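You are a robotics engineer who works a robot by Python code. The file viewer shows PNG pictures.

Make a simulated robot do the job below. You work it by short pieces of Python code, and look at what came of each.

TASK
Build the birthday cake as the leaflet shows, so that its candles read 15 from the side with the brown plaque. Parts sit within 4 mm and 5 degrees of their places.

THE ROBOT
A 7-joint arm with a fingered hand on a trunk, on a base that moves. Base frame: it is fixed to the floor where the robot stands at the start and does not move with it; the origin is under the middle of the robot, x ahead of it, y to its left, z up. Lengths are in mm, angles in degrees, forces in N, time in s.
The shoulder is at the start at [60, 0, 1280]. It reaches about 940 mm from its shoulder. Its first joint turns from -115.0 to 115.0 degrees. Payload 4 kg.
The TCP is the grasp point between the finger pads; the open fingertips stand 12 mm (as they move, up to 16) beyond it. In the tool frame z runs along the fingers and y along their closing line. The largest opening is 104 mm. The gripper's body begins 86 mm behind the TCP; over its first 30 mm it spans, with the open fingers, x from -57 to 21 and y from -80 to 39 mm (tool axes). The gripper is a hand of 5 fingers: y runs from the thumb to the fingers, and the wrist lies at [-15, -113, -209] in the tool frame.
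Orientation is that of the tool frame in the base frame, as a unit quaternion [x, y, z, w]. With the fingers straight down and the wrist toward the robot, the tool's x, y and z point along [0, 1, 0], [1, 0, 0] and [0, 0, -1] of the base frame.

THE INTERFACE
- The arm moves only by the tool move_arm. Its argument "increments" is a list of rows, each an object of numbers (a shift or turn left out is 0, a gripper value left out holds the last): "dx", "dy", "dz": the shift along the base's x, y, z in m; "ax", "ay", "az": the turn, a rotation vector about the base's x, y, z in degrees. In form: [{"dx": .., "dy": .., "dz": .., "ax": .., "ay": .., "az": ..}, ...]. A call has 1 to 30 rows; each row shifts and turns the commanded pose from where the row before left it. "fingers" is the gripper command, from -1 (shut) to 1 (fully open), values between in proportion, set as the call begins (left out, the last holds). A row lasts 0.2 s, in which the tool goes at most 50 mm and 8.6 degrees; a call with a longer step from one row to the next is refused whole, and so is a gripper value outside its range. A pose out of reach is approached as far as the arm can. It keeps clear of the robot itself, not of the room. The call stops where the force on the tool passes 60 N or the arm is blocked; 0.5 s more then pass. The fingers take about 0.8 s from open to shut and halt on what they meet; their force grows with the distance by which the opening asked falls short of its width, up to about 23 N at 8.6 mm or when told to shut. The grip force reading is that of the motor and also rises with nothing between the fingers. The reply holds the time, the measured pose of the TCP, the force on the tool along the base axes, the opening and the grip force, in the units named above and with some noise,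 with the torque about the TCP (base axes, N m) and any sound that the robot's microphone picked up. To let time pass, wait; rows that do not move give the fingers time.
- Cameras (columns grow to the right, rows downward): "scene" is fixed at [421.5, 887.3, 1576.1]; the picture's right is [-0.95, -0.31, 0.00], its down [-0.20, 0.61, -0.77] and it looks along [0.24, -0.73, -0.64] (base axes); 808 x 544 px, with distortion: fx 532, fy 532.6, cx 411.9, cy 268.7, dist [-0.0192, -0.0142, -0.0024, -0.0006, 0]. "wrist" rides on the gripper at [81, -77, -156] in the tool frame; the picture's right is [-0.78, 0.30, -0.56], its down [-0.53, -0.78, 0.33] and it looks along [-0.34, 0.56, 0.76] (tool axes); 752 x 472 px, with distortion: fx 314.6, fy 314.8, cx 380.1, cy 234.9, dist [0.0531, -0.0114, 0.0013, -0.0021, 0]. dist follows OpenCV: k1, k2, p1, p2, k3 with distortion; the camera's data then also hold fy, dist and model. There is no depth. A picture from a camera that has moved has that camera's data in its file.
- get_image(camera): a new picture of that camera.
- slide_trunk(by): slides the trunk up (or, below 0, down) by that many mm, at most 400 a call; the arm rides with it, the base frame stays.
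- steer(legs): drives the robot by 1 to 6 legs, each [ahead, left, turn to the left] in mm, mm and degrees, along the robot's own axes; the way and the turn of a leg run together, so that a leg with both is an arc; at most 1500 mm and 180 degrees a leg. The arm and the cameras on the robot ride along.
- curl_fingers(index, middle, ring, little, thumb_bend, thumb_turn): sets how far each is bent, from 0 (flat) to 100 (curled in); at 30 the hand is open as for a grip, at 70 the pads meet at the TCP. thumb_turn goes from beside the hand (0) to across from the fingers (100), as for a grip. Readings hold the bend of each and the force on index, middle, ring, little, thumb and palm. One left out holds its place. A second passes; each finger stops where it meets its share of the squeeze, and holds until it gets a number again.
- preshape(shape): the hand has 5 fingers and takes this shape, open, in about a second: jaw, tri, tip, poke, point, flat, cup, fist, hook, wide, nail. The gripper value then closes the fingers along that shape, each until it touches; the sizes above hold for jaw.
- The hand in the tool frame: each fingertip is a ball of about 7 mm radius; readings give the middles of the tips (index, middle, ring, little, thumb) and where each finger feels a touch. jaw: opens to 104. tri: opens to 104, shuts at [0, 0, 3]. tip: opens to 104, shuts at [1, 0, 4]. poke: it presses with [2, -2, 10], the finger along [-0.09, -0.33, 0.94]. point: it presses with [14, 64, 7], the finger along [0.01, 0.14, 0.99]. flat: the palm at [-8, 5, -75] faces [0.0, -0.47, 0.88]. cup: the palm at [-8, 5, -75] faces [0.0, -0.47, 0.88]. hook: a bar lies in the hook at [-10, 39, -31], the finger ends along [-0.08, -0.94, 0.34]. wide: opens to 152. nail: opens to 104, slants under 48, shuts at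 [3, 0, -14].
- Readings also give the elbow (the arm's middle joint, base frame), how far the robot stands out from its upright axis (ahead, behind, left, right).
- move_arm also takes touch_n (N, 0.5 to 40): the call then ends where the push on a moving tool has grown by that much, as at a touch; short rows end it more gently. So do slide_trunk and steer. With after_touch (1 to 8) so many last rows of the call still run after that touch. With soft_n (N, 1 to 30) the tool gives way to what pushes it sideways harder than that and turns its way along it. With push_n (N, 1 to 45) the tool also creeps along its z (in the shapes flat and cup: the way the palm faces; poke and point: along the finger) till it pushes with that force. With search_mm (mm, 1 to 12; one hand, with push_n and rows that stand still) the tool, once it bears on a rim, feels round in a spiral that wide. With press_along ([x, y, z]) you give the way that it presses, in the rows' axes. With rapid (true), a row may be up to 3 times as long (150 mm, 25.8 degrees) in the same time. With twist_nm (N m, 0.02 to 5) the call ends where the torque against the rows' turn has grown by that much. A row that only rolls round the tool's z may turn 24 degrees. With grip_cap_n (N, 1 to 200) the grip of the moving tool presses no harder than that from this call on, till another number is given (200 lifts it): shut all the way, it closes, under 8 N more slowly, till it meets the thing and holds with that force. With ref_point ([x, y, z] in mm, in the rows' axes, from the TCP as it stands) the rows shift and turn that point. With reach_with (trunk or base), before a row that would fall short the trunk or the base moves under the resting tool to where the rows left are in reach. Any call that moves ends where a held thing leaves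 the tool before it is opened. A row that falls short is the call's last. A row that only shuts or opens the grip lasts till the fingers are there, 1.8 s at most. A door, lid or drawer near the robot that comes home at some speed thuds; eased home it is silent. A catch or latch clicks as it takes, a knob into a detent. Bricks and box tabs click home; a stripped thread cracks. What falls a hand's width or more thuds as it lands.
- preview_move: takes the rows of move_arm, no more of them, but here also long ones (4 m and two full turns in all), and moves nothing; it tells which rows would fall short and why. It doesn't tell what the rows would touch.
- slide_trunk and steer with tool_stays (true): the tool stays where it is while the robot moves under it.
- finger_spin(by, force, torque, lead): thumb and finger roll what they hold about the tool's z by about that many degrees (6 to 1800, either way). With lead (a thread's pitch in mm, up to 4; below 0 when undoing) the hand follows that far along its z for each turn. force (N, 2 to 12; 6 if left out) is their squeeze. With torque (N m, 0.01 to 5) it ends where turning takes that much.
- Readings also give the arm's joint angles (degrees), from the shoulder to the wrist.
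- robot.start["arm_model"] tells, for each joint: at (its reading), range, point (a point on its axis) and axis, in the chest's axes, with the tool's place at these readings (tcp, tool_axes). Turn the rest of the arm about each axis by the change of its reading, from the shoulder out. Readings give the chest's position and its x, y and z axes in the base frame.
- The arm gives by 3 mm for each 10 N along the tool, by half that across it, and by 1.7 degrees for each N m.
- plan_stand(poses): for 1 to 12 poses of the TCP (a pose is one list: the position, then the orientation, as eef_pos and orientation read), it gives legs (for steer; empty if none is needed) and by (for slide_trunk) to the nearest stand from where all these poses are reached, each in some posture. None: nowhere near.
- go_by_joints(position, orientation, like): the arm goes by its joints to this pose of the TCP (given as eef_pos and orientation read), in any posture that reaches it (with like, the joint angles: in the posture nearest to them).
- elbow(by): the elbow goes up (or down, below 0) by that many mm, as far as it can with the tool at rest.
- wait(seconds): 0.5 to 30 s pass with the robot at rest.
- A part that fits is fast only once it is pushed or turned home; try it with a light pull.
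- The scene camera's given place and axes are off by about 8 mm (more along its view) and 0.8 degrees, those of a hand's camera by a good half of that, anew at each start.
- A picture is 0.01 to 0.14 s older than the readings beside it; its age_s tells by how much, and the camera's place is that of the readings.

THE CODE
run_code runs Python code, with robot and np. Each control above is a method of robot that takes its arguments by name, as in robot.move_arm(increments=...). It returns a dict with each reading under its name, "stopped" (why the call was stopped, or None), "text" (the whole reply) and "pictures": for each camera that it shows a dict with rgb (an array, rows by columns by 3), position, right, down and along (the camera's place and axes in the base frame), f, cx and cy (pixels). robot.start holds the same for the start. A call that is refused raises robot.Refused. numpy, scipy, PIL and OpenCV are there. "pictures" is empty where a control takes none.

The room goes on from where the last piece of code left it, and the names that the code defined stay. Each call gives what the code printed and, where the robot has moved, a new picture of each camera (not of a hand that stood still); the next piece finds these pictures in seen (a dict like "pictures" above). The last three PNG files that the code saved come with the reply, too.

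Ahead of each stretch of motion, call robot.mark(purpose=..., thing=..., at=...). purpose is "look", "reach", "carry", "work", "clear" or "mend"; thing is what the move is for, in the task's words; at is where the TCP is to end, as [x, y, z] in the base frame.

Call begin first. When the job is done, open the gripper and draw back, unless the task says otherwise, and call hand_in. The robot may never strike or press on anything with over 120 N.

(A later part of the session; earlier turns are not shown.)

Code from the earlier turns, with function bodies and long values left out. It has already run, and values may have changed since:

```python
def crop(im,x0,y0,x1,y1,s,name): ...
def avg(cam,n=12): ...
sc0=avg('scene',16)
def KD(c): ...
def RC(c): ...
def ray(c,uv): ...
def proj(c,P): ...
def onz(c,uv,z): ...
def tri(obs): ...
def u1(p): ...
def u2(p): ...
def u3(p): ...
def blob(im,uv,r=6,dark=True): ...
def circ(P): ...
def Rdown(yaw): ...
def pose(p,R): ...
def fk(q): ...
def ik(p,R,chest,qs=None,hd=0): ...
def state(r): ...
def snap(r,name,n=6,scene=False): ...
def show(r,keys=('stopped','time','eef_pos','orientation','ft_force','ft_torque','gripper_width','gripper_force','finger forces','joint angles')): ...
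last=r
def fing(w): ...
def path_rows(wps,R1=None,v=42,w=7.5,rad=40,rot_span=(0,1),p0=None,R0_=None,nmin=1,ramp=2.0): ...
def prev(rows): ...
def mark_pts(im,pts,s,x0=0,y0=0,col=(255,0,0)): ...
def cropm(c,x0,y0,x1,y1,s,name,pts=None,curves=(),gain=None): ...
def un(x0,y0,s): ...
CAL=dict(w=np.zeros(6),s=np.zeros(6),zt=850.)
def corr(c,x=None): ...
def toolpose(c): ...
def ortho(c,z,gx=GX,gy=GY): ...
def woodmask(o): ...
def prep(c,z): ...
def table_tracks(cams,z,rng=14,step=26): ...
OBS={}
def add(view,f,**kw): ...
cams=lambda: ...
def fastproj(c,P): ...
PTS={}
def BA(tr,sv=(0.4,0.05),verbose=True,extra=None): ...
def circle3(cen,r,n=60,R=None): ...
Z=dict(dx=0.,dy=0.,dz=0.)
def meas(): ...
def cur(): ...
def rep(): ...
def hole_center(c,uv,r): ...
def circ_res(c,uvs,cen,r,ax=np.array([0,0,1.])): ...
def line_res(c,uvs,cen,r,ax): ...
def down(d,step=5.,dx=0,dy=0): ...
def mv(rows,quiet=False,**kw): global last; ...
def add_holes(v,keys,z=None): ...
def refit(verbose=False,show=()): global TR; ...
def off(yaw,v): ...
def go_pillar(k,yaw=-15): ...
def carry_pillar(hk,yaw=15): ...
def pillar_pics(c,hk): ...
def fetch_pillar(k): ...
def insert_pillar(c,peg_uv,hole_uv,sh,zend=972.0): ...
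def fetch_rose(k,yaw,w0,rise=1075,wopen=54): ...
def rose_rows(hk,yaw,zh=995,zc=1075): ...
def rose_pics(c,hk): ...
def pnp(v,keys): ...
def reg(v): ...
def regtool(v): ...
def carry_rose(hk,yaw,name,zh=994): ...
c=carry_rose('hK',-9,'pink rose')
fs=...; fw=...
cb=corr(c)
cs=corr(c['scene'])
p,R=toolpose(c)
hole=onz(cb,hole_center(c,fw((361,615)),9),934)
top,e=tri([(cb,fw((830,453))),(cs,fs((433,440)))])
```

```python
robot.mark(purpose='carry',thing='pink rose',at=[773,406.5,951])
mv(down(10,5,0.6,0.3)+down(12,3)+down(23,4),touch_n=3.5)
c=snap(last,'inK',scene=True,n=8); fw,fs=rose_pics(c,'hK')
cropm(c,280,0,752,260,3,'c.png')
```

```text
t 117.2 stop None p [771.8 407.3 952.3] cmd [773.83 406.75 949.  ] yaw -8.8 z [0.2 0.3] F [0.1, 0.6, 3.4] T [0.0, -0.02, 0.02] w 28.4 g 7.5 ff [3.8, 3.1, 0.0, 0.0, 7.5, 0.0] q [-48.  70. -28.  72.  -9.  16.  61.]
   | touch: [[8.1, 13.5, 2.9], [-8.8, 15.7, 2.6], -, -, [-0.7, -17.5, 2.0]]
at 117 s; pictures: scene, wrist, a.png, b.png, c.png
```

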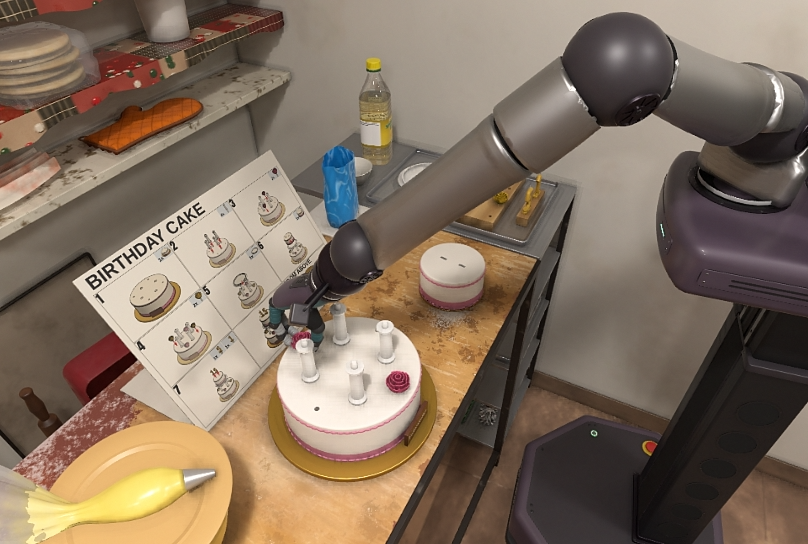

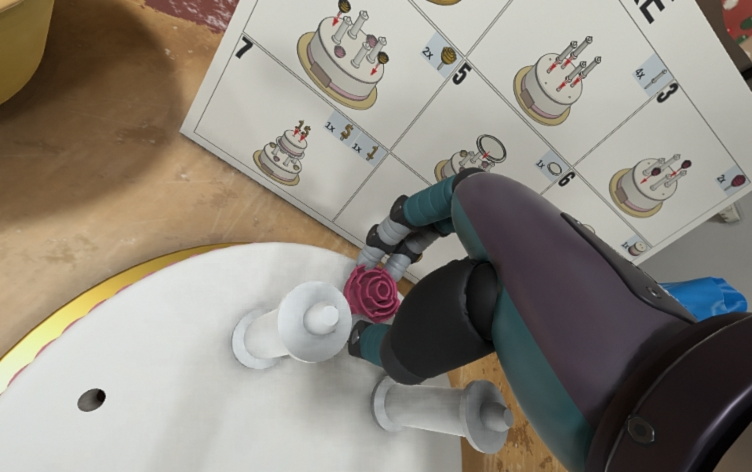

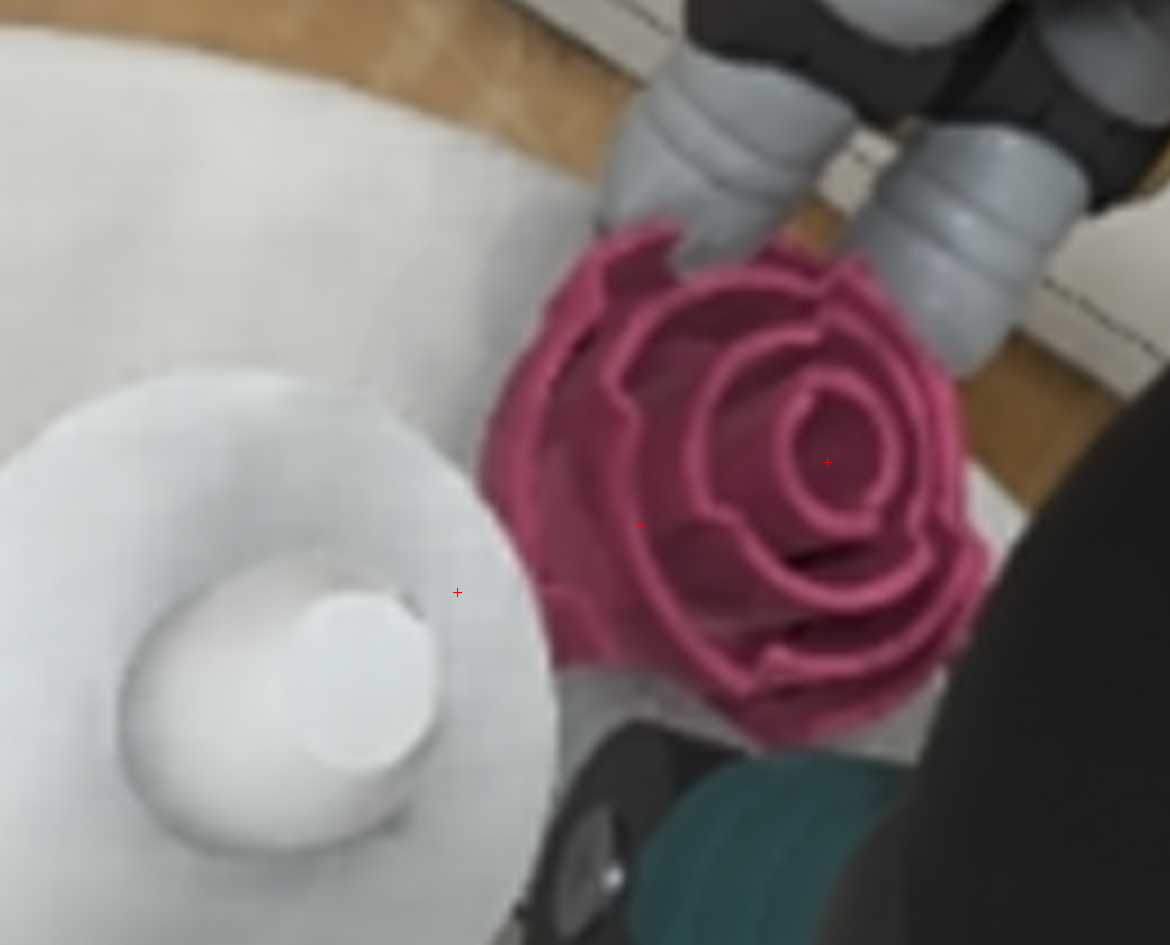

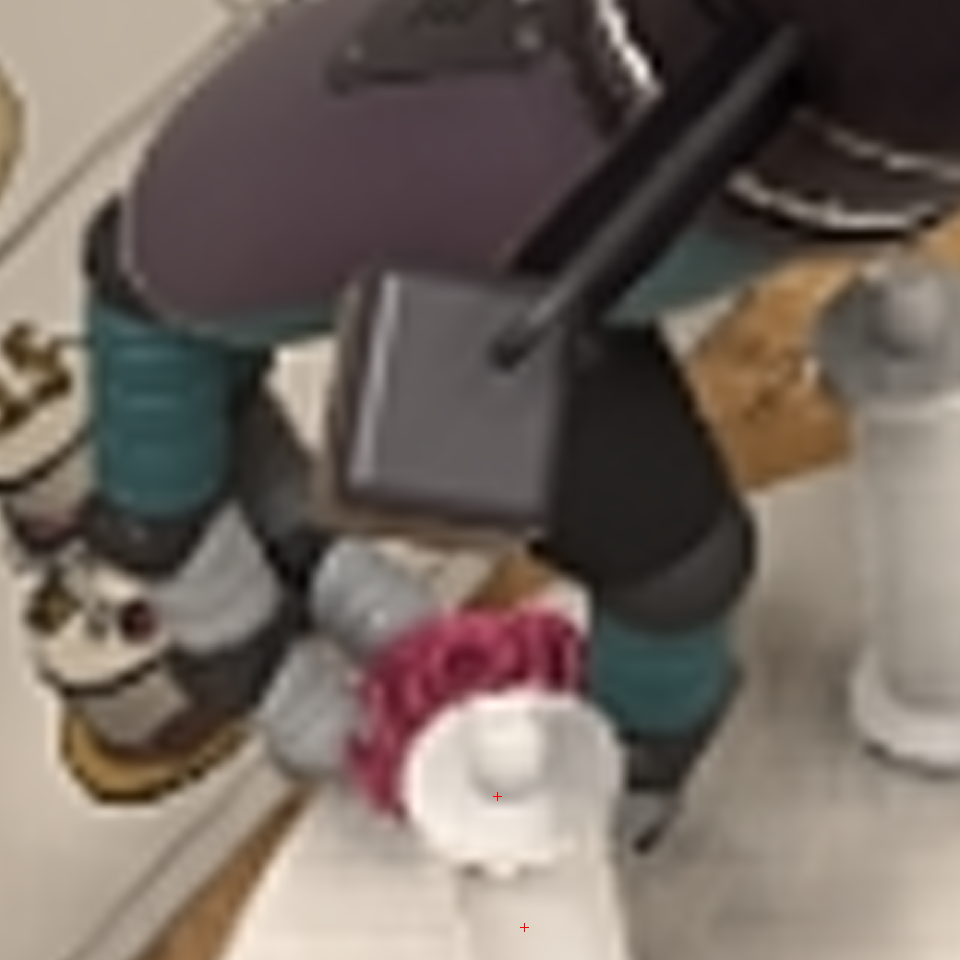

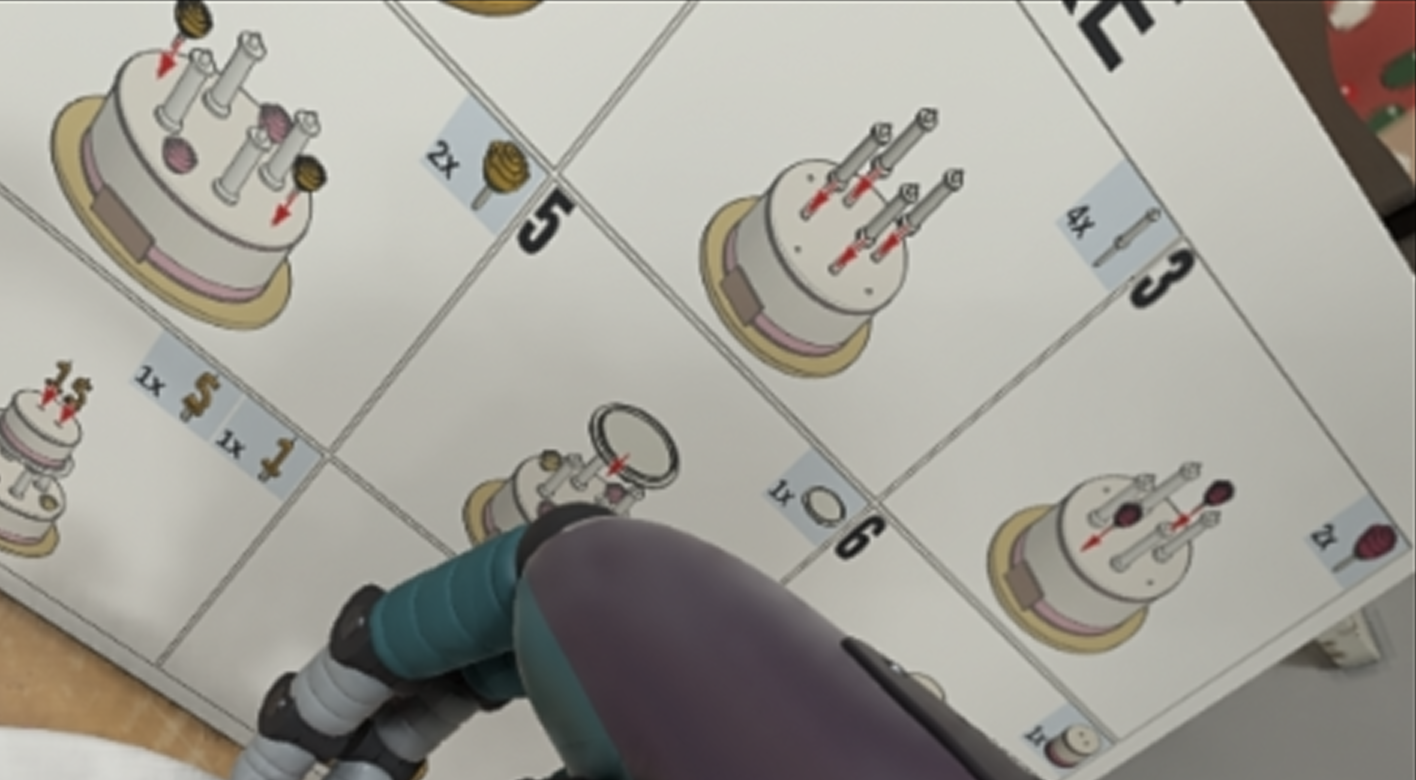

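```python
cropm(c,530,145,575,185,22,'d.png')
V=cams()
c=fetch_rose('r4',-20,('pink rose',48),wopen=52)
if c:
    cropm(c['scene'],270,280,430,420,6,'b.png')
    cropm(V['inK'],530,145,575,185,22,'d.png')
```

```text
[ 549.98 -346.42  887.  ] 24
preview: every row is in reach
fingertips at the last pose, as now bent (base frame): [[569.0, -342.0, 884.0], [564.0, -360.0, 884.0], [535.0, -367.0, 953.0], [531.0, -378.0, 958.0], [528.0, -338.0, 884.0]]
t 124.9 stop None p [ 548.5 -346.2  888.1] cmd [ 549.98 -346.42  887.  ] yaw -20.0 z [0.1 0.2] F [-0.4, -0.2, 0.1] T [0.01, 0.02, 0.0] w 52.0 g 0.1 ff [0.1, 0.0, 0.0, 0.0, 0.1, 0.1] q [ 90.  82.  46.  80. -71.  11.   0.]
at 125 s; pictures: scene, wrist, a.png, b.png, d.png
```

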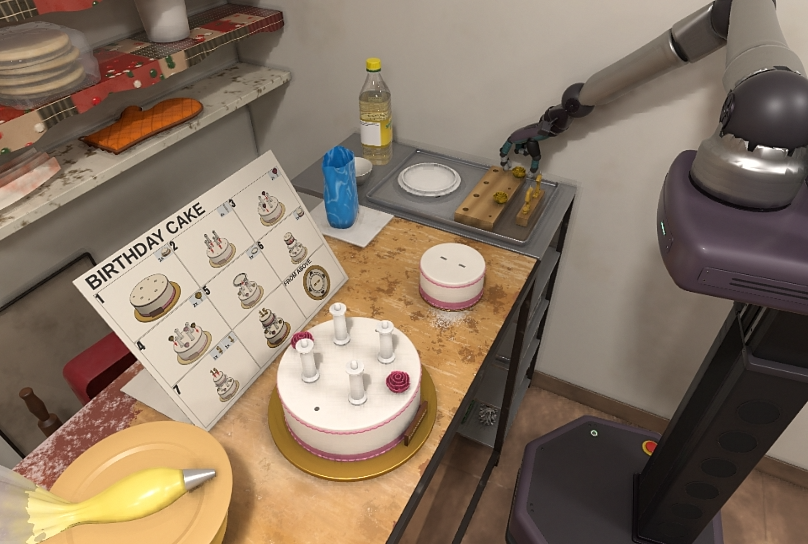

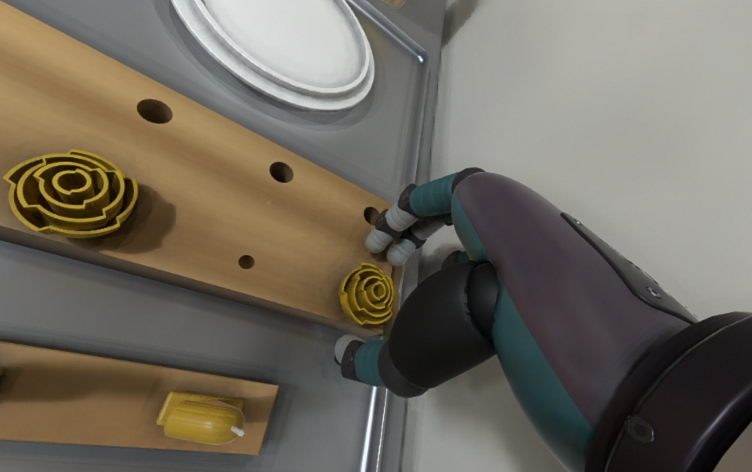

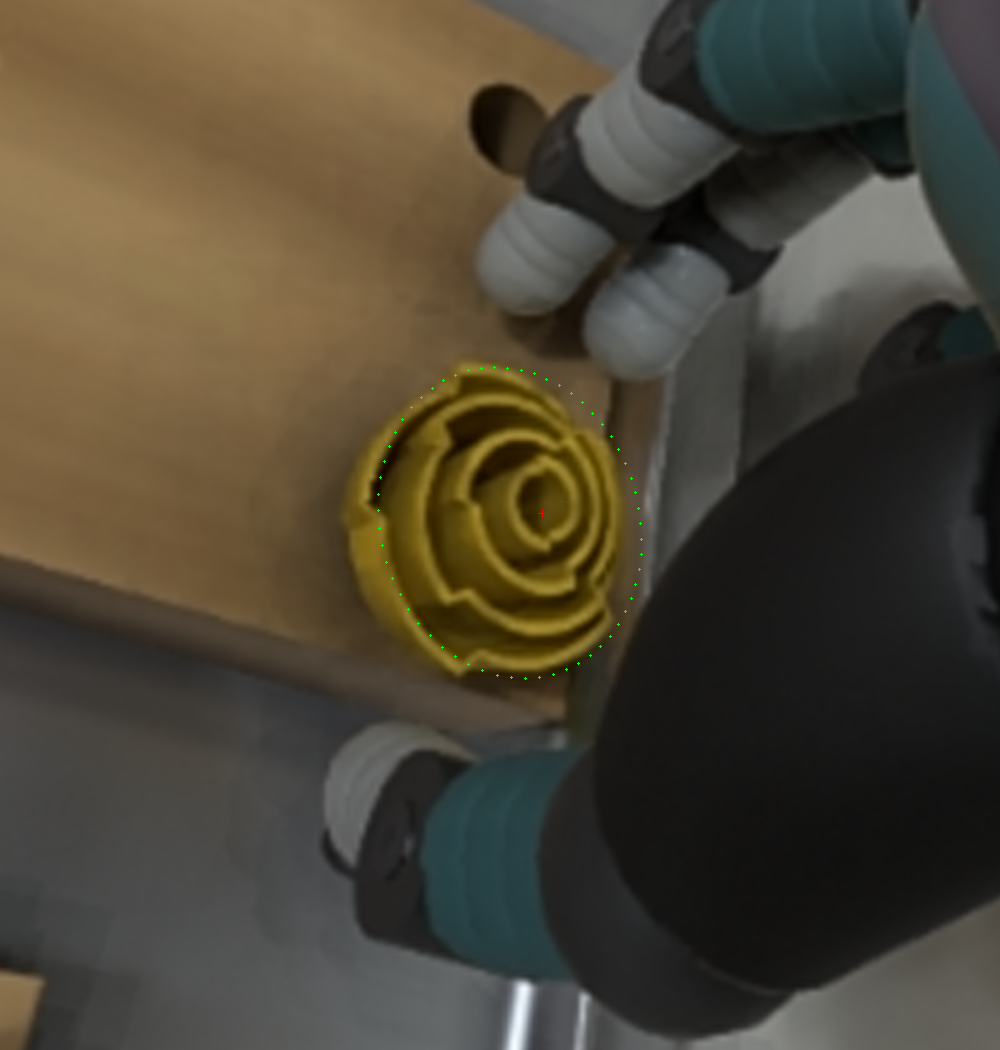

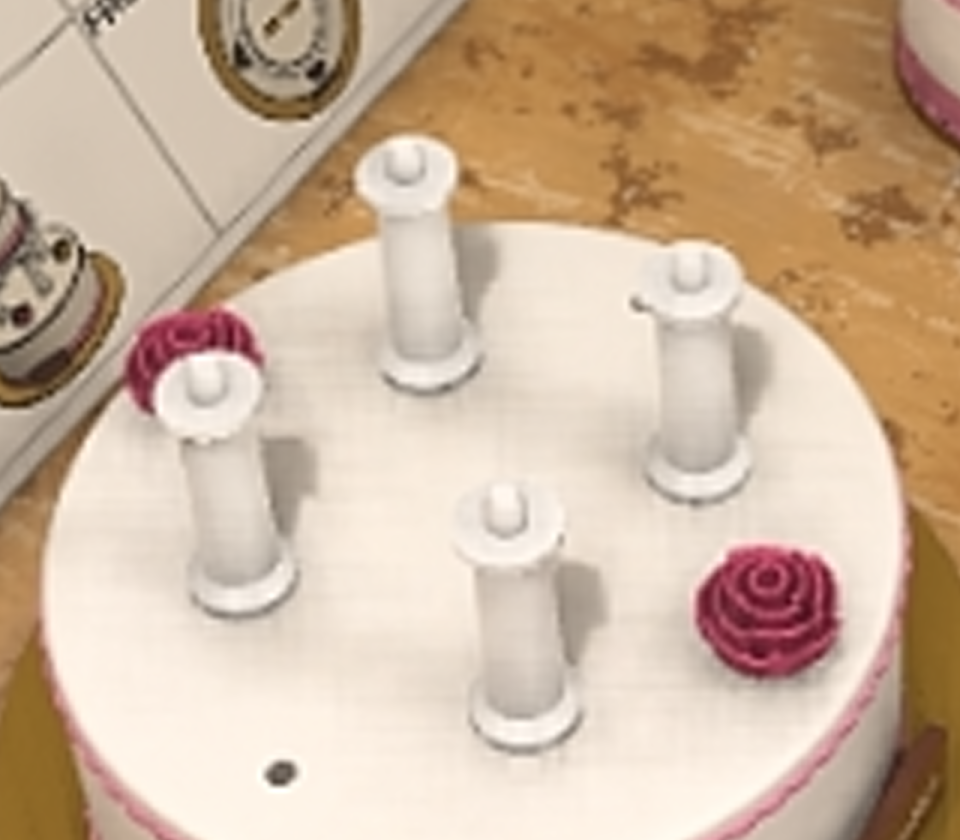

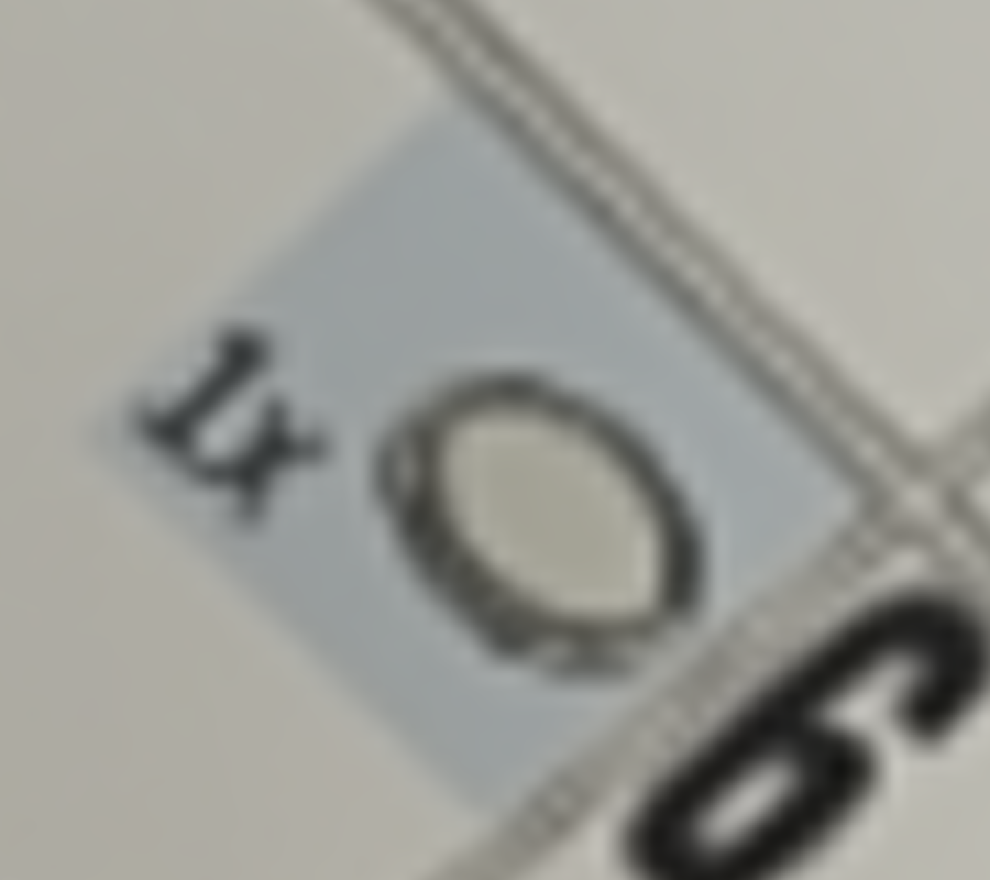

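```python
print(last['elbow'])
add('atr4',un(270,190,5),r4=(544,505))
c=carry_rose('hR',-9,'yellow rose')
if c: fw,fs=rose_pics(c,'hR'); cropm(c,320,290,360,325,20,'c.png',gain=(120,235))
```

```text
[187.1, -229.9, 1327.2]
t 126.6 stop None p [ 548.3 -346.2  888.1] cmd [ 549.98 -346.42  887.  ] yaw -20.0 z [0.1 0.2] F [-0.2, 0.1, 0.1] T [-0.03, -0.01, -0.01] w 28.9 g 6.0 ff [2.3, 1.6, 0.1, 0.0, 4.3, 0.0] q [ 90.  82.  46.  80. -71.  12.   0.]
   | mean force: [-0.12, -0.02, -0.01]
   | touch: [[6.2, 16.5, 3.0], [-5.7, 16.5, 3.0], -, -, [0.3, -15.8, 1.5]]
preview: every row is in reach
fingertips at the last pose, as now bent (base frame): [[696.0, 342.0, 990.0], [693.0, 324.0, 990.0], [663.0, 312.0, 1053.0], [660.0, 302.0, 1059.0], [652.0, 340.0, 991.0]]
t 132.9 stop None p [675.  335.1 994.7] cmd [674.99 334.62 994.  ] yaw -9.2 z [0.2 0.3] F [0.2, 0.3, 0.2] T [0.01, 0.0, 0.0] w 26.3 g 8.7 ff [3.5, 2.5, 0.0, 0.0, 6.1, 0.0] q [-58.  56. -35. 102.   5.   2.  47.]
   | touch: [[7.1, 15.7, 4.0], [-6.3, 16.1, 3.4], -, -, [-0.1, -15.9, 1.8]]
at 133 s; pictures: scene, wrist, a.png, b.png, c.png
```

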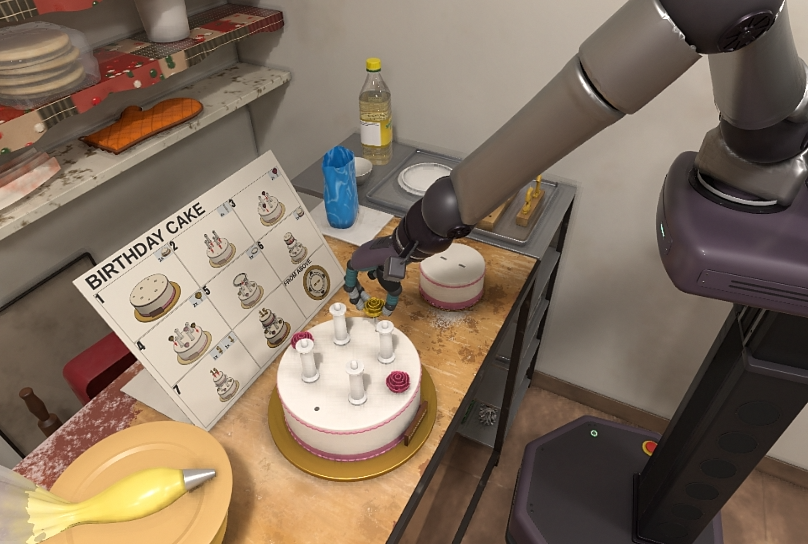

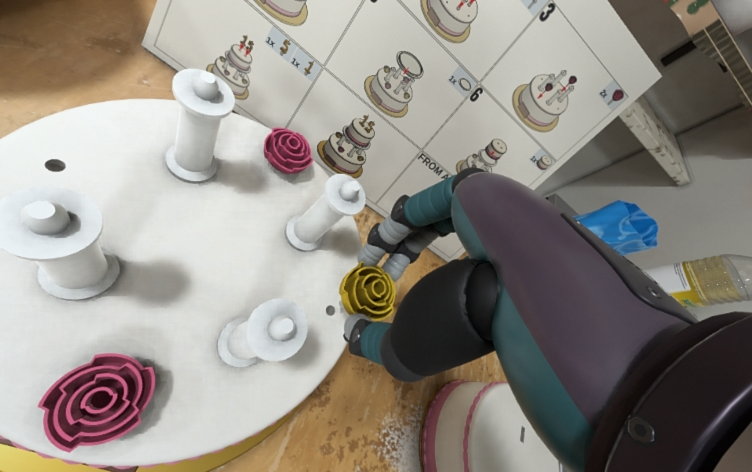

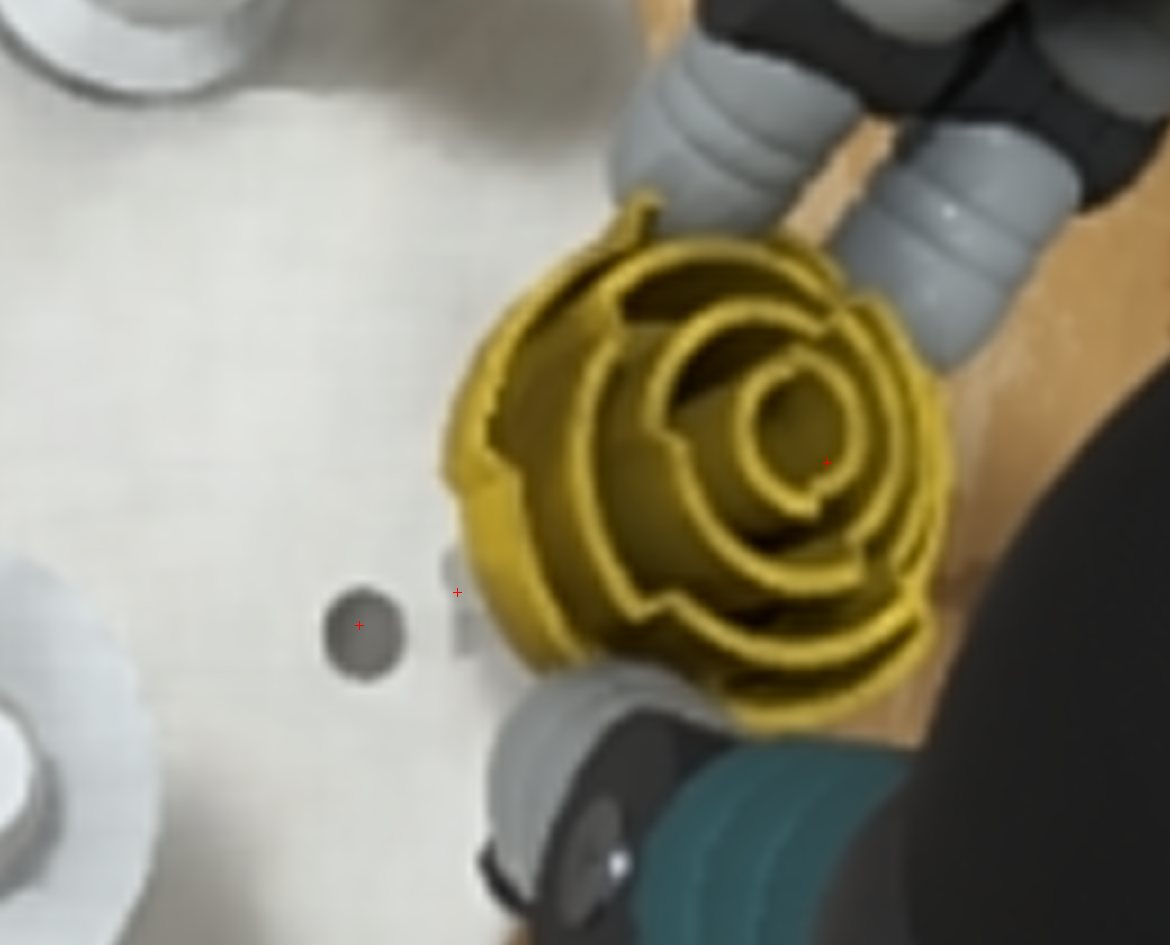

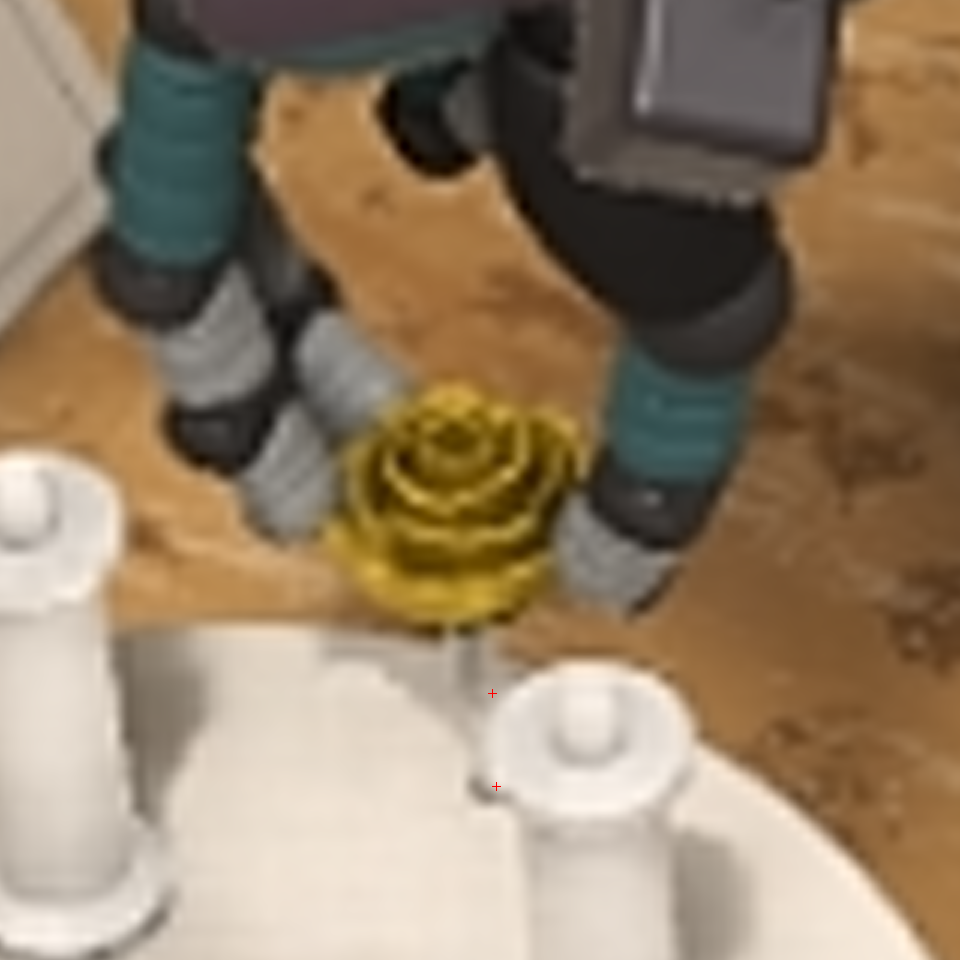

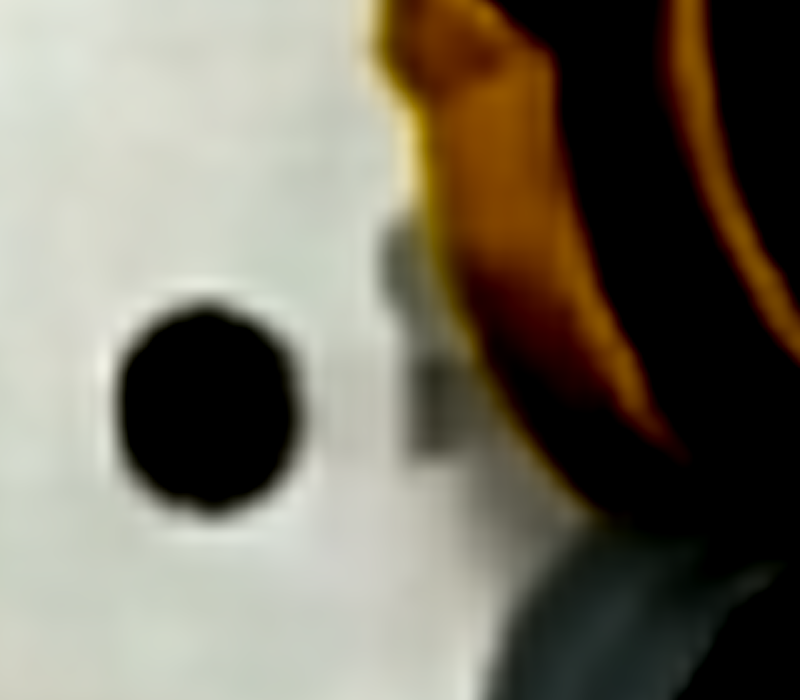

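```python
def insert_rose(c,hole_uv,stem_uv,top_uv,name,dzs=40,dzt=7.5):
    cb=corr(c); p,R=toolpose(c)
    hole=onz(cb,hole_center(c,fw(hole_uv),9),934); top=onz(cb,fw(top_uv),p[2]+dzt)
    st=onz(cb,fw(stem_uv),p[2]-dzs) if stem_uv else top
    d1=(hole-st)[:2]; d2=(hole-top)[:2]; print('stem->hole',d1,'top->hole',d2)
    d2=(d1+d2)/2
    robot.mark(purpose='carry',thing=name,at=[float(cur()[0][0]+d2[0]),float(cur()[0][1]+d2[1]),951])
    mv(down(10,5,*d1)+down(12,3)+down(23,4,*(d2-d1)),touch_n=3.5)
insert_rose(c,(364,634),(478,574),(801,430),'yellow rose')
c=snap(last,'inR',scene=True,n=8); fw,fs=rose_pics(c,'hR')
```

```text
stem->hole [-1.46 -0.29] top->hole [-1.97 -2.11]
t 136.1 stop stopped in row 12: the force on the tool changed by as much as was asked; the commanded pose now lies on the row's line, as far along as the tool got p [672.6 334.  953.8] cmd [673.33 333.61 953.76] yaw -9.1 z [0.2 0.3] F [0.7, 0.0, 0.9] T [0.03, 0.0, 0.02] w 26.1 g 8.1 ff [3.9, 2.8, 0.1, 0.0, 6.9, 0.0] q [-57.  62. -34. 101.   7.  -2.  48.]
   | touch: [[7.8, 16.0, 4.4], [-5.5, 16.0, 3.4], -, -, [1.3, -16.2, 3.1]]
   | stopped in row 12: the force on the tool changed by as much as was asked; the commanded pose now lies on the row's line, as far along as the tool got
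at 136 s; pictures: scene, wrist, a.png, b.png
```

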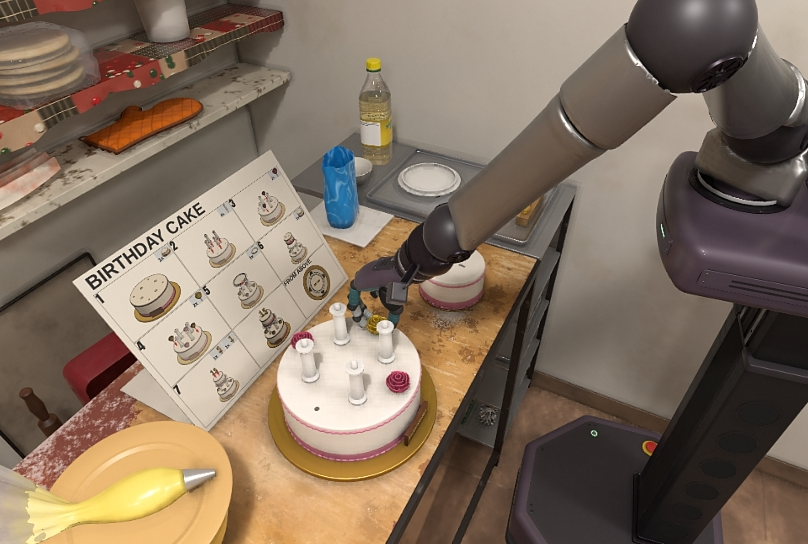

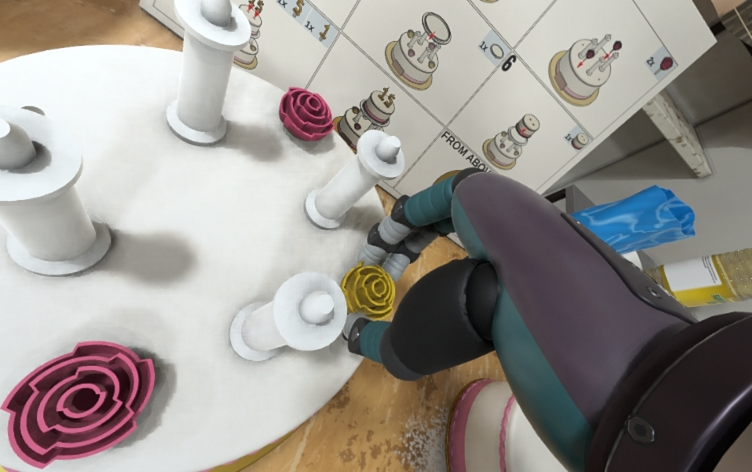

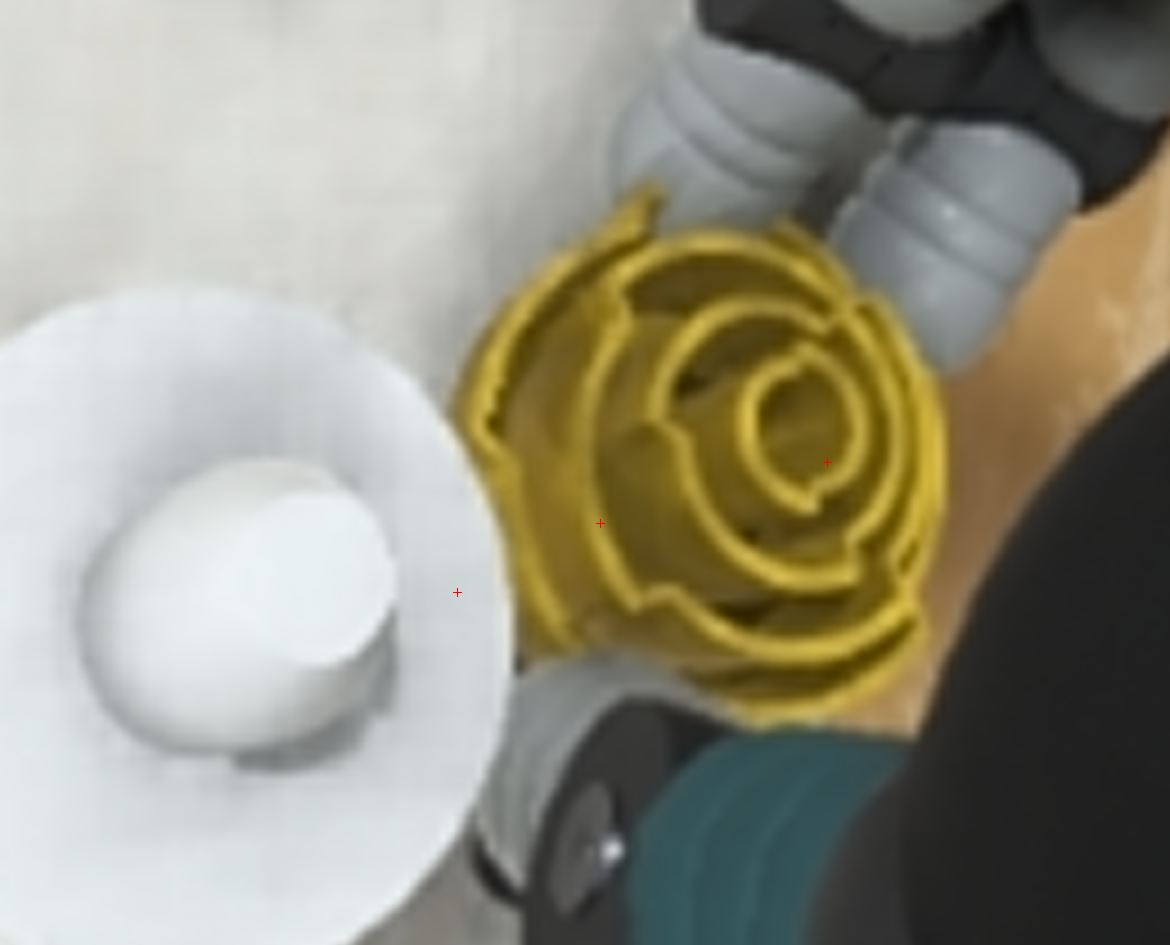

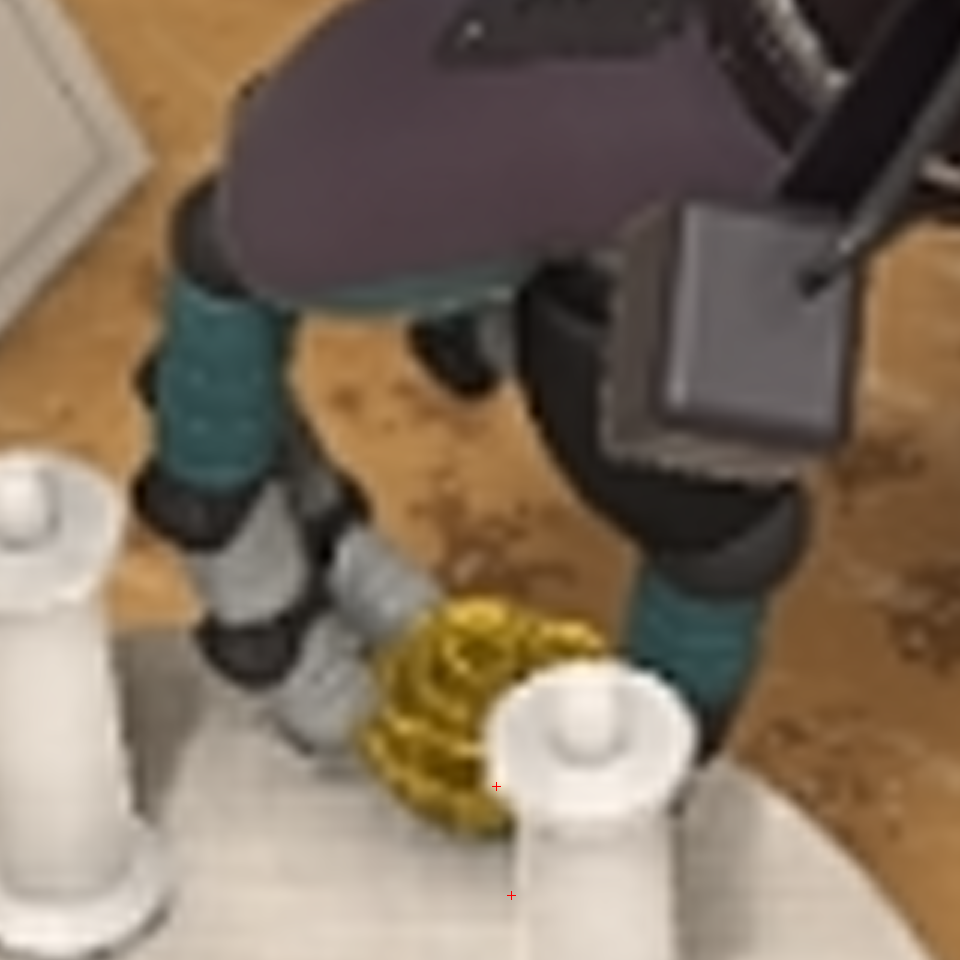

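```python
c=fetch_rose('r2',35,('yellow rose',48),wopen=52,rise=1060)
if c:
    cropm(c['scene'],270,280,430,420,6,'b.png')
    cropm(c['scene'],440,110,580,240,7,'c.png')
```

```text
[ 570.71 -211.18  887.  ] 19
preview: every row is in reach
fingertips at the last pose, as now bent (base frame): [[581.0, -191.0, 882.0], [591.0, -206.0, 883.0], [581.0, -233.0, 952.0], [587.0, -243.0, 956.0], [552.0, -221.0, 883.0]]
t 142.4 stop None p [ 568.9 -211.4  887. ] cmd [ 570.71 -211.18  887.  ] yaw 34.7 z [0.1 0.2] F [-1.1, -1.1, 0.0] T [0.02, 0.02, -0.01] w 51.3 g 0.1 ff [0.0, 0.1, 0.0, 0.1, 0.0, 0.0] q [  51.   70.   -4.   81. -118.  -48.   42.]
at 142 s; pictures: scene, wrist, a.png, b.png, c.png
```

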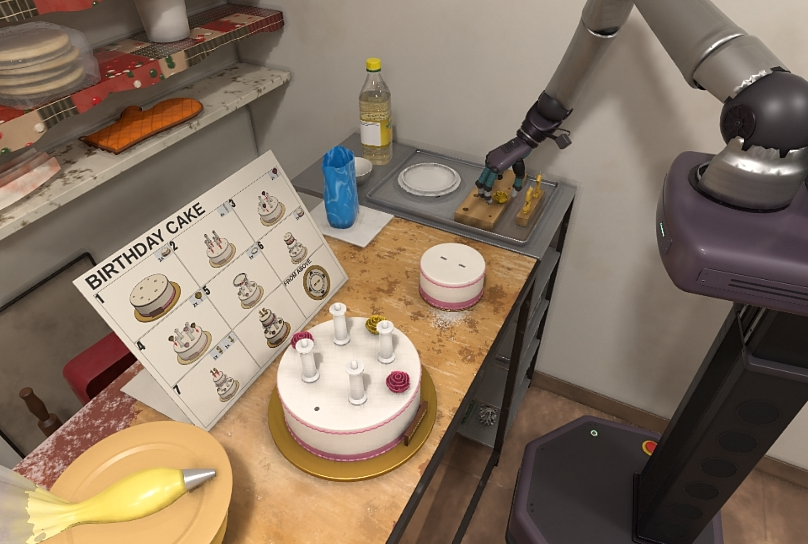

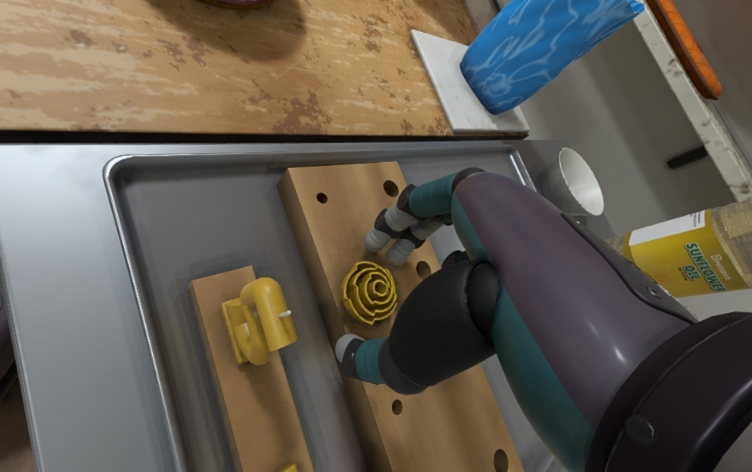

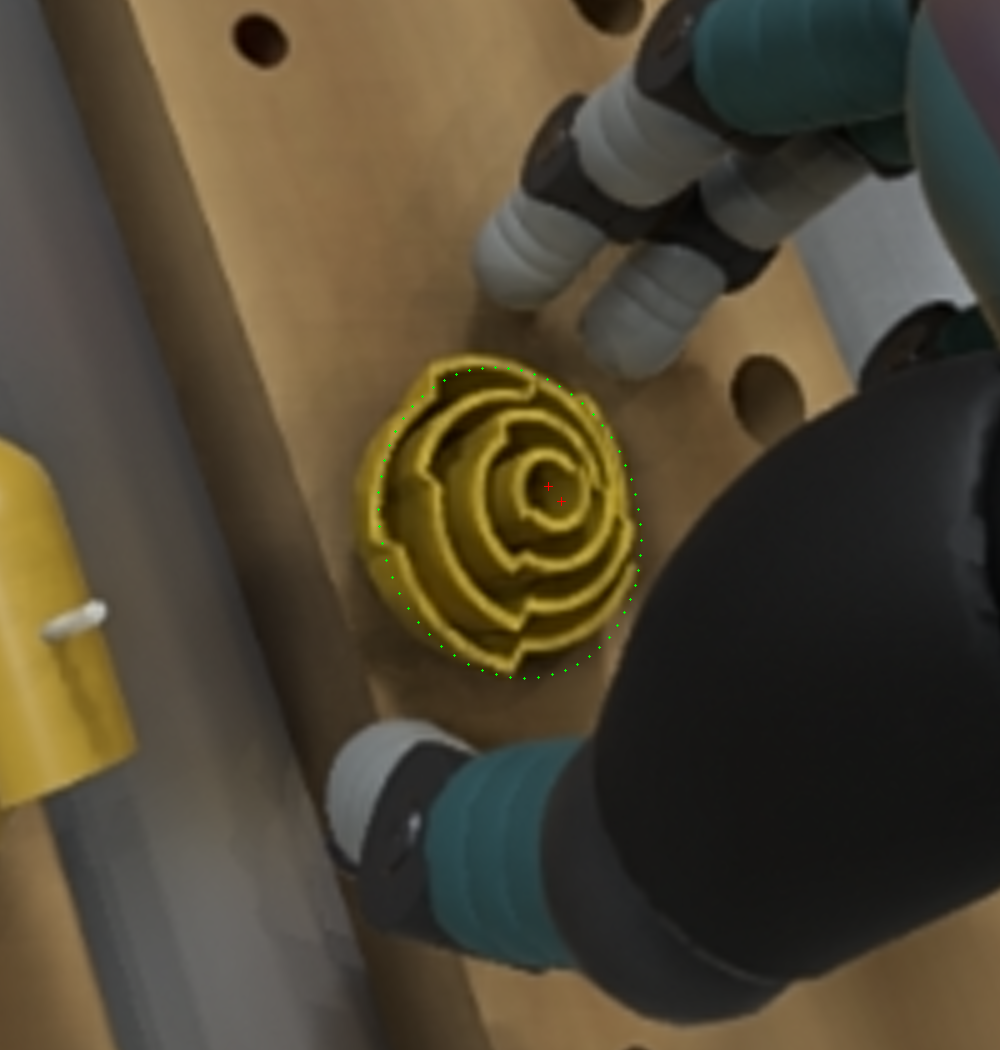

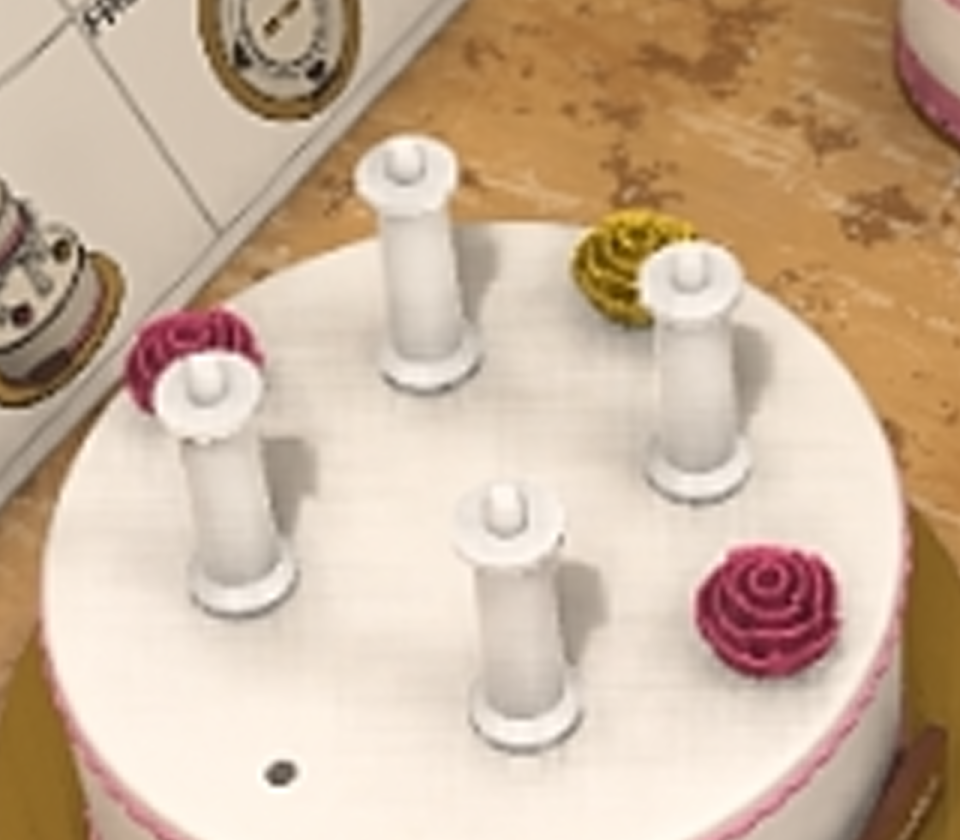

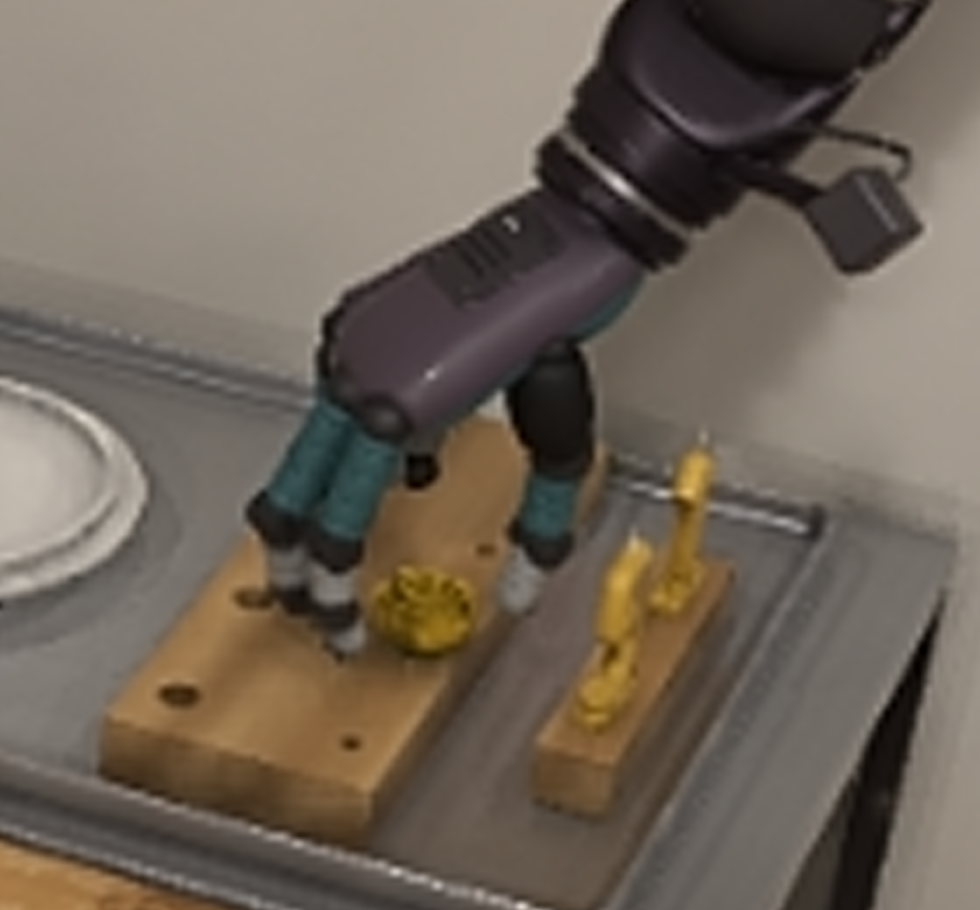

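```python
add('atr2',un(270,190,5),r2=(551,490),w5=(102,611))
V=cams(); V['atr2']['table']=True
noz,e=tri([(corr(sc0),(214,474)),(corr(V['overD']),(158,108))]); print('nozzle',noz,e)
lid=onz(corr(sc0),[(150,421),(200,430),(228,460),(232,490),(220,525),(80,450)],noz[2]-10); cl=circ(lid); print(cl,'gap',np.linalg.norm(cl[0]-PTS['hL'][:2])-cl[1])
if np.linalg.norm(cl[0]-PTS['hL'][:2])-cl[1]>85:
    c=carry_rose('hL',81,'yellow rose')
    if c: fw,fs=rose_pics(c,'hL'); cropm(c,320,290,360,325,20,'c.png',gain=(120,235))
```

```text
nozzle [771.43 646.03 954.79] [1.0, 1.0]
(array([849.61, 710.54]), np.float64(120.11901783699794), np.float64(1.086938285631778)) gap 133.90720449564645
t 144.1 stop None p [ 569.5 -210.3  885.3] cmd [ 570.71 -211.18  887.  ] yaw 34.7 z [0.1 0.2] F [0.3, 0.5, 0.6] T [-0.01, 0.0, 0.0] w 24.7 g 5.8 ff [3.7, 2.5, 0.0, 0.1, 6.7, 0.1] q [  51.   70.   -4.   81. -118.  -47.   42.]
   | mean force: [-0.06, -0.08, 0.02]
   | touch: [[6.8, 14.1, 2.7], [-5.8, 14.6, 3.3], -, -, [0.5, -17.2, 2.6]]
preview: every row is in reach
fingertips at the last pose, as now bent (base frame): [[693.0, 526.0, 989.0], [712.0, 525.0, 989.0], [724.0, 496.0, 1052.0], [735.0, 493.0, 1058.0], [697.0, 485.0, 990.0]]
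t 150.5 stop None p [700.1 506.7 993.8] cmd [700.85 505.23 994.  ] yaw 80.9 z [0.  0.3] F [0.0, 0.3, 0.0] T [-0.02, -0.04, -0.03] w 23.1 g 5.8 ff [4.0, 2.9, 0.1, 0.0, 6.4, 0.0] q [ -24.   64.    7.   67. -135.  -34.   90.]
   | touch: [[6.6, 14.1, 3.8], [-6.1, 16.2, 3.9], -, -, [0.5, -15.9, 3.3]]
at 151 s; pictures: scene, wrist, a.png, b.png, c.png
```

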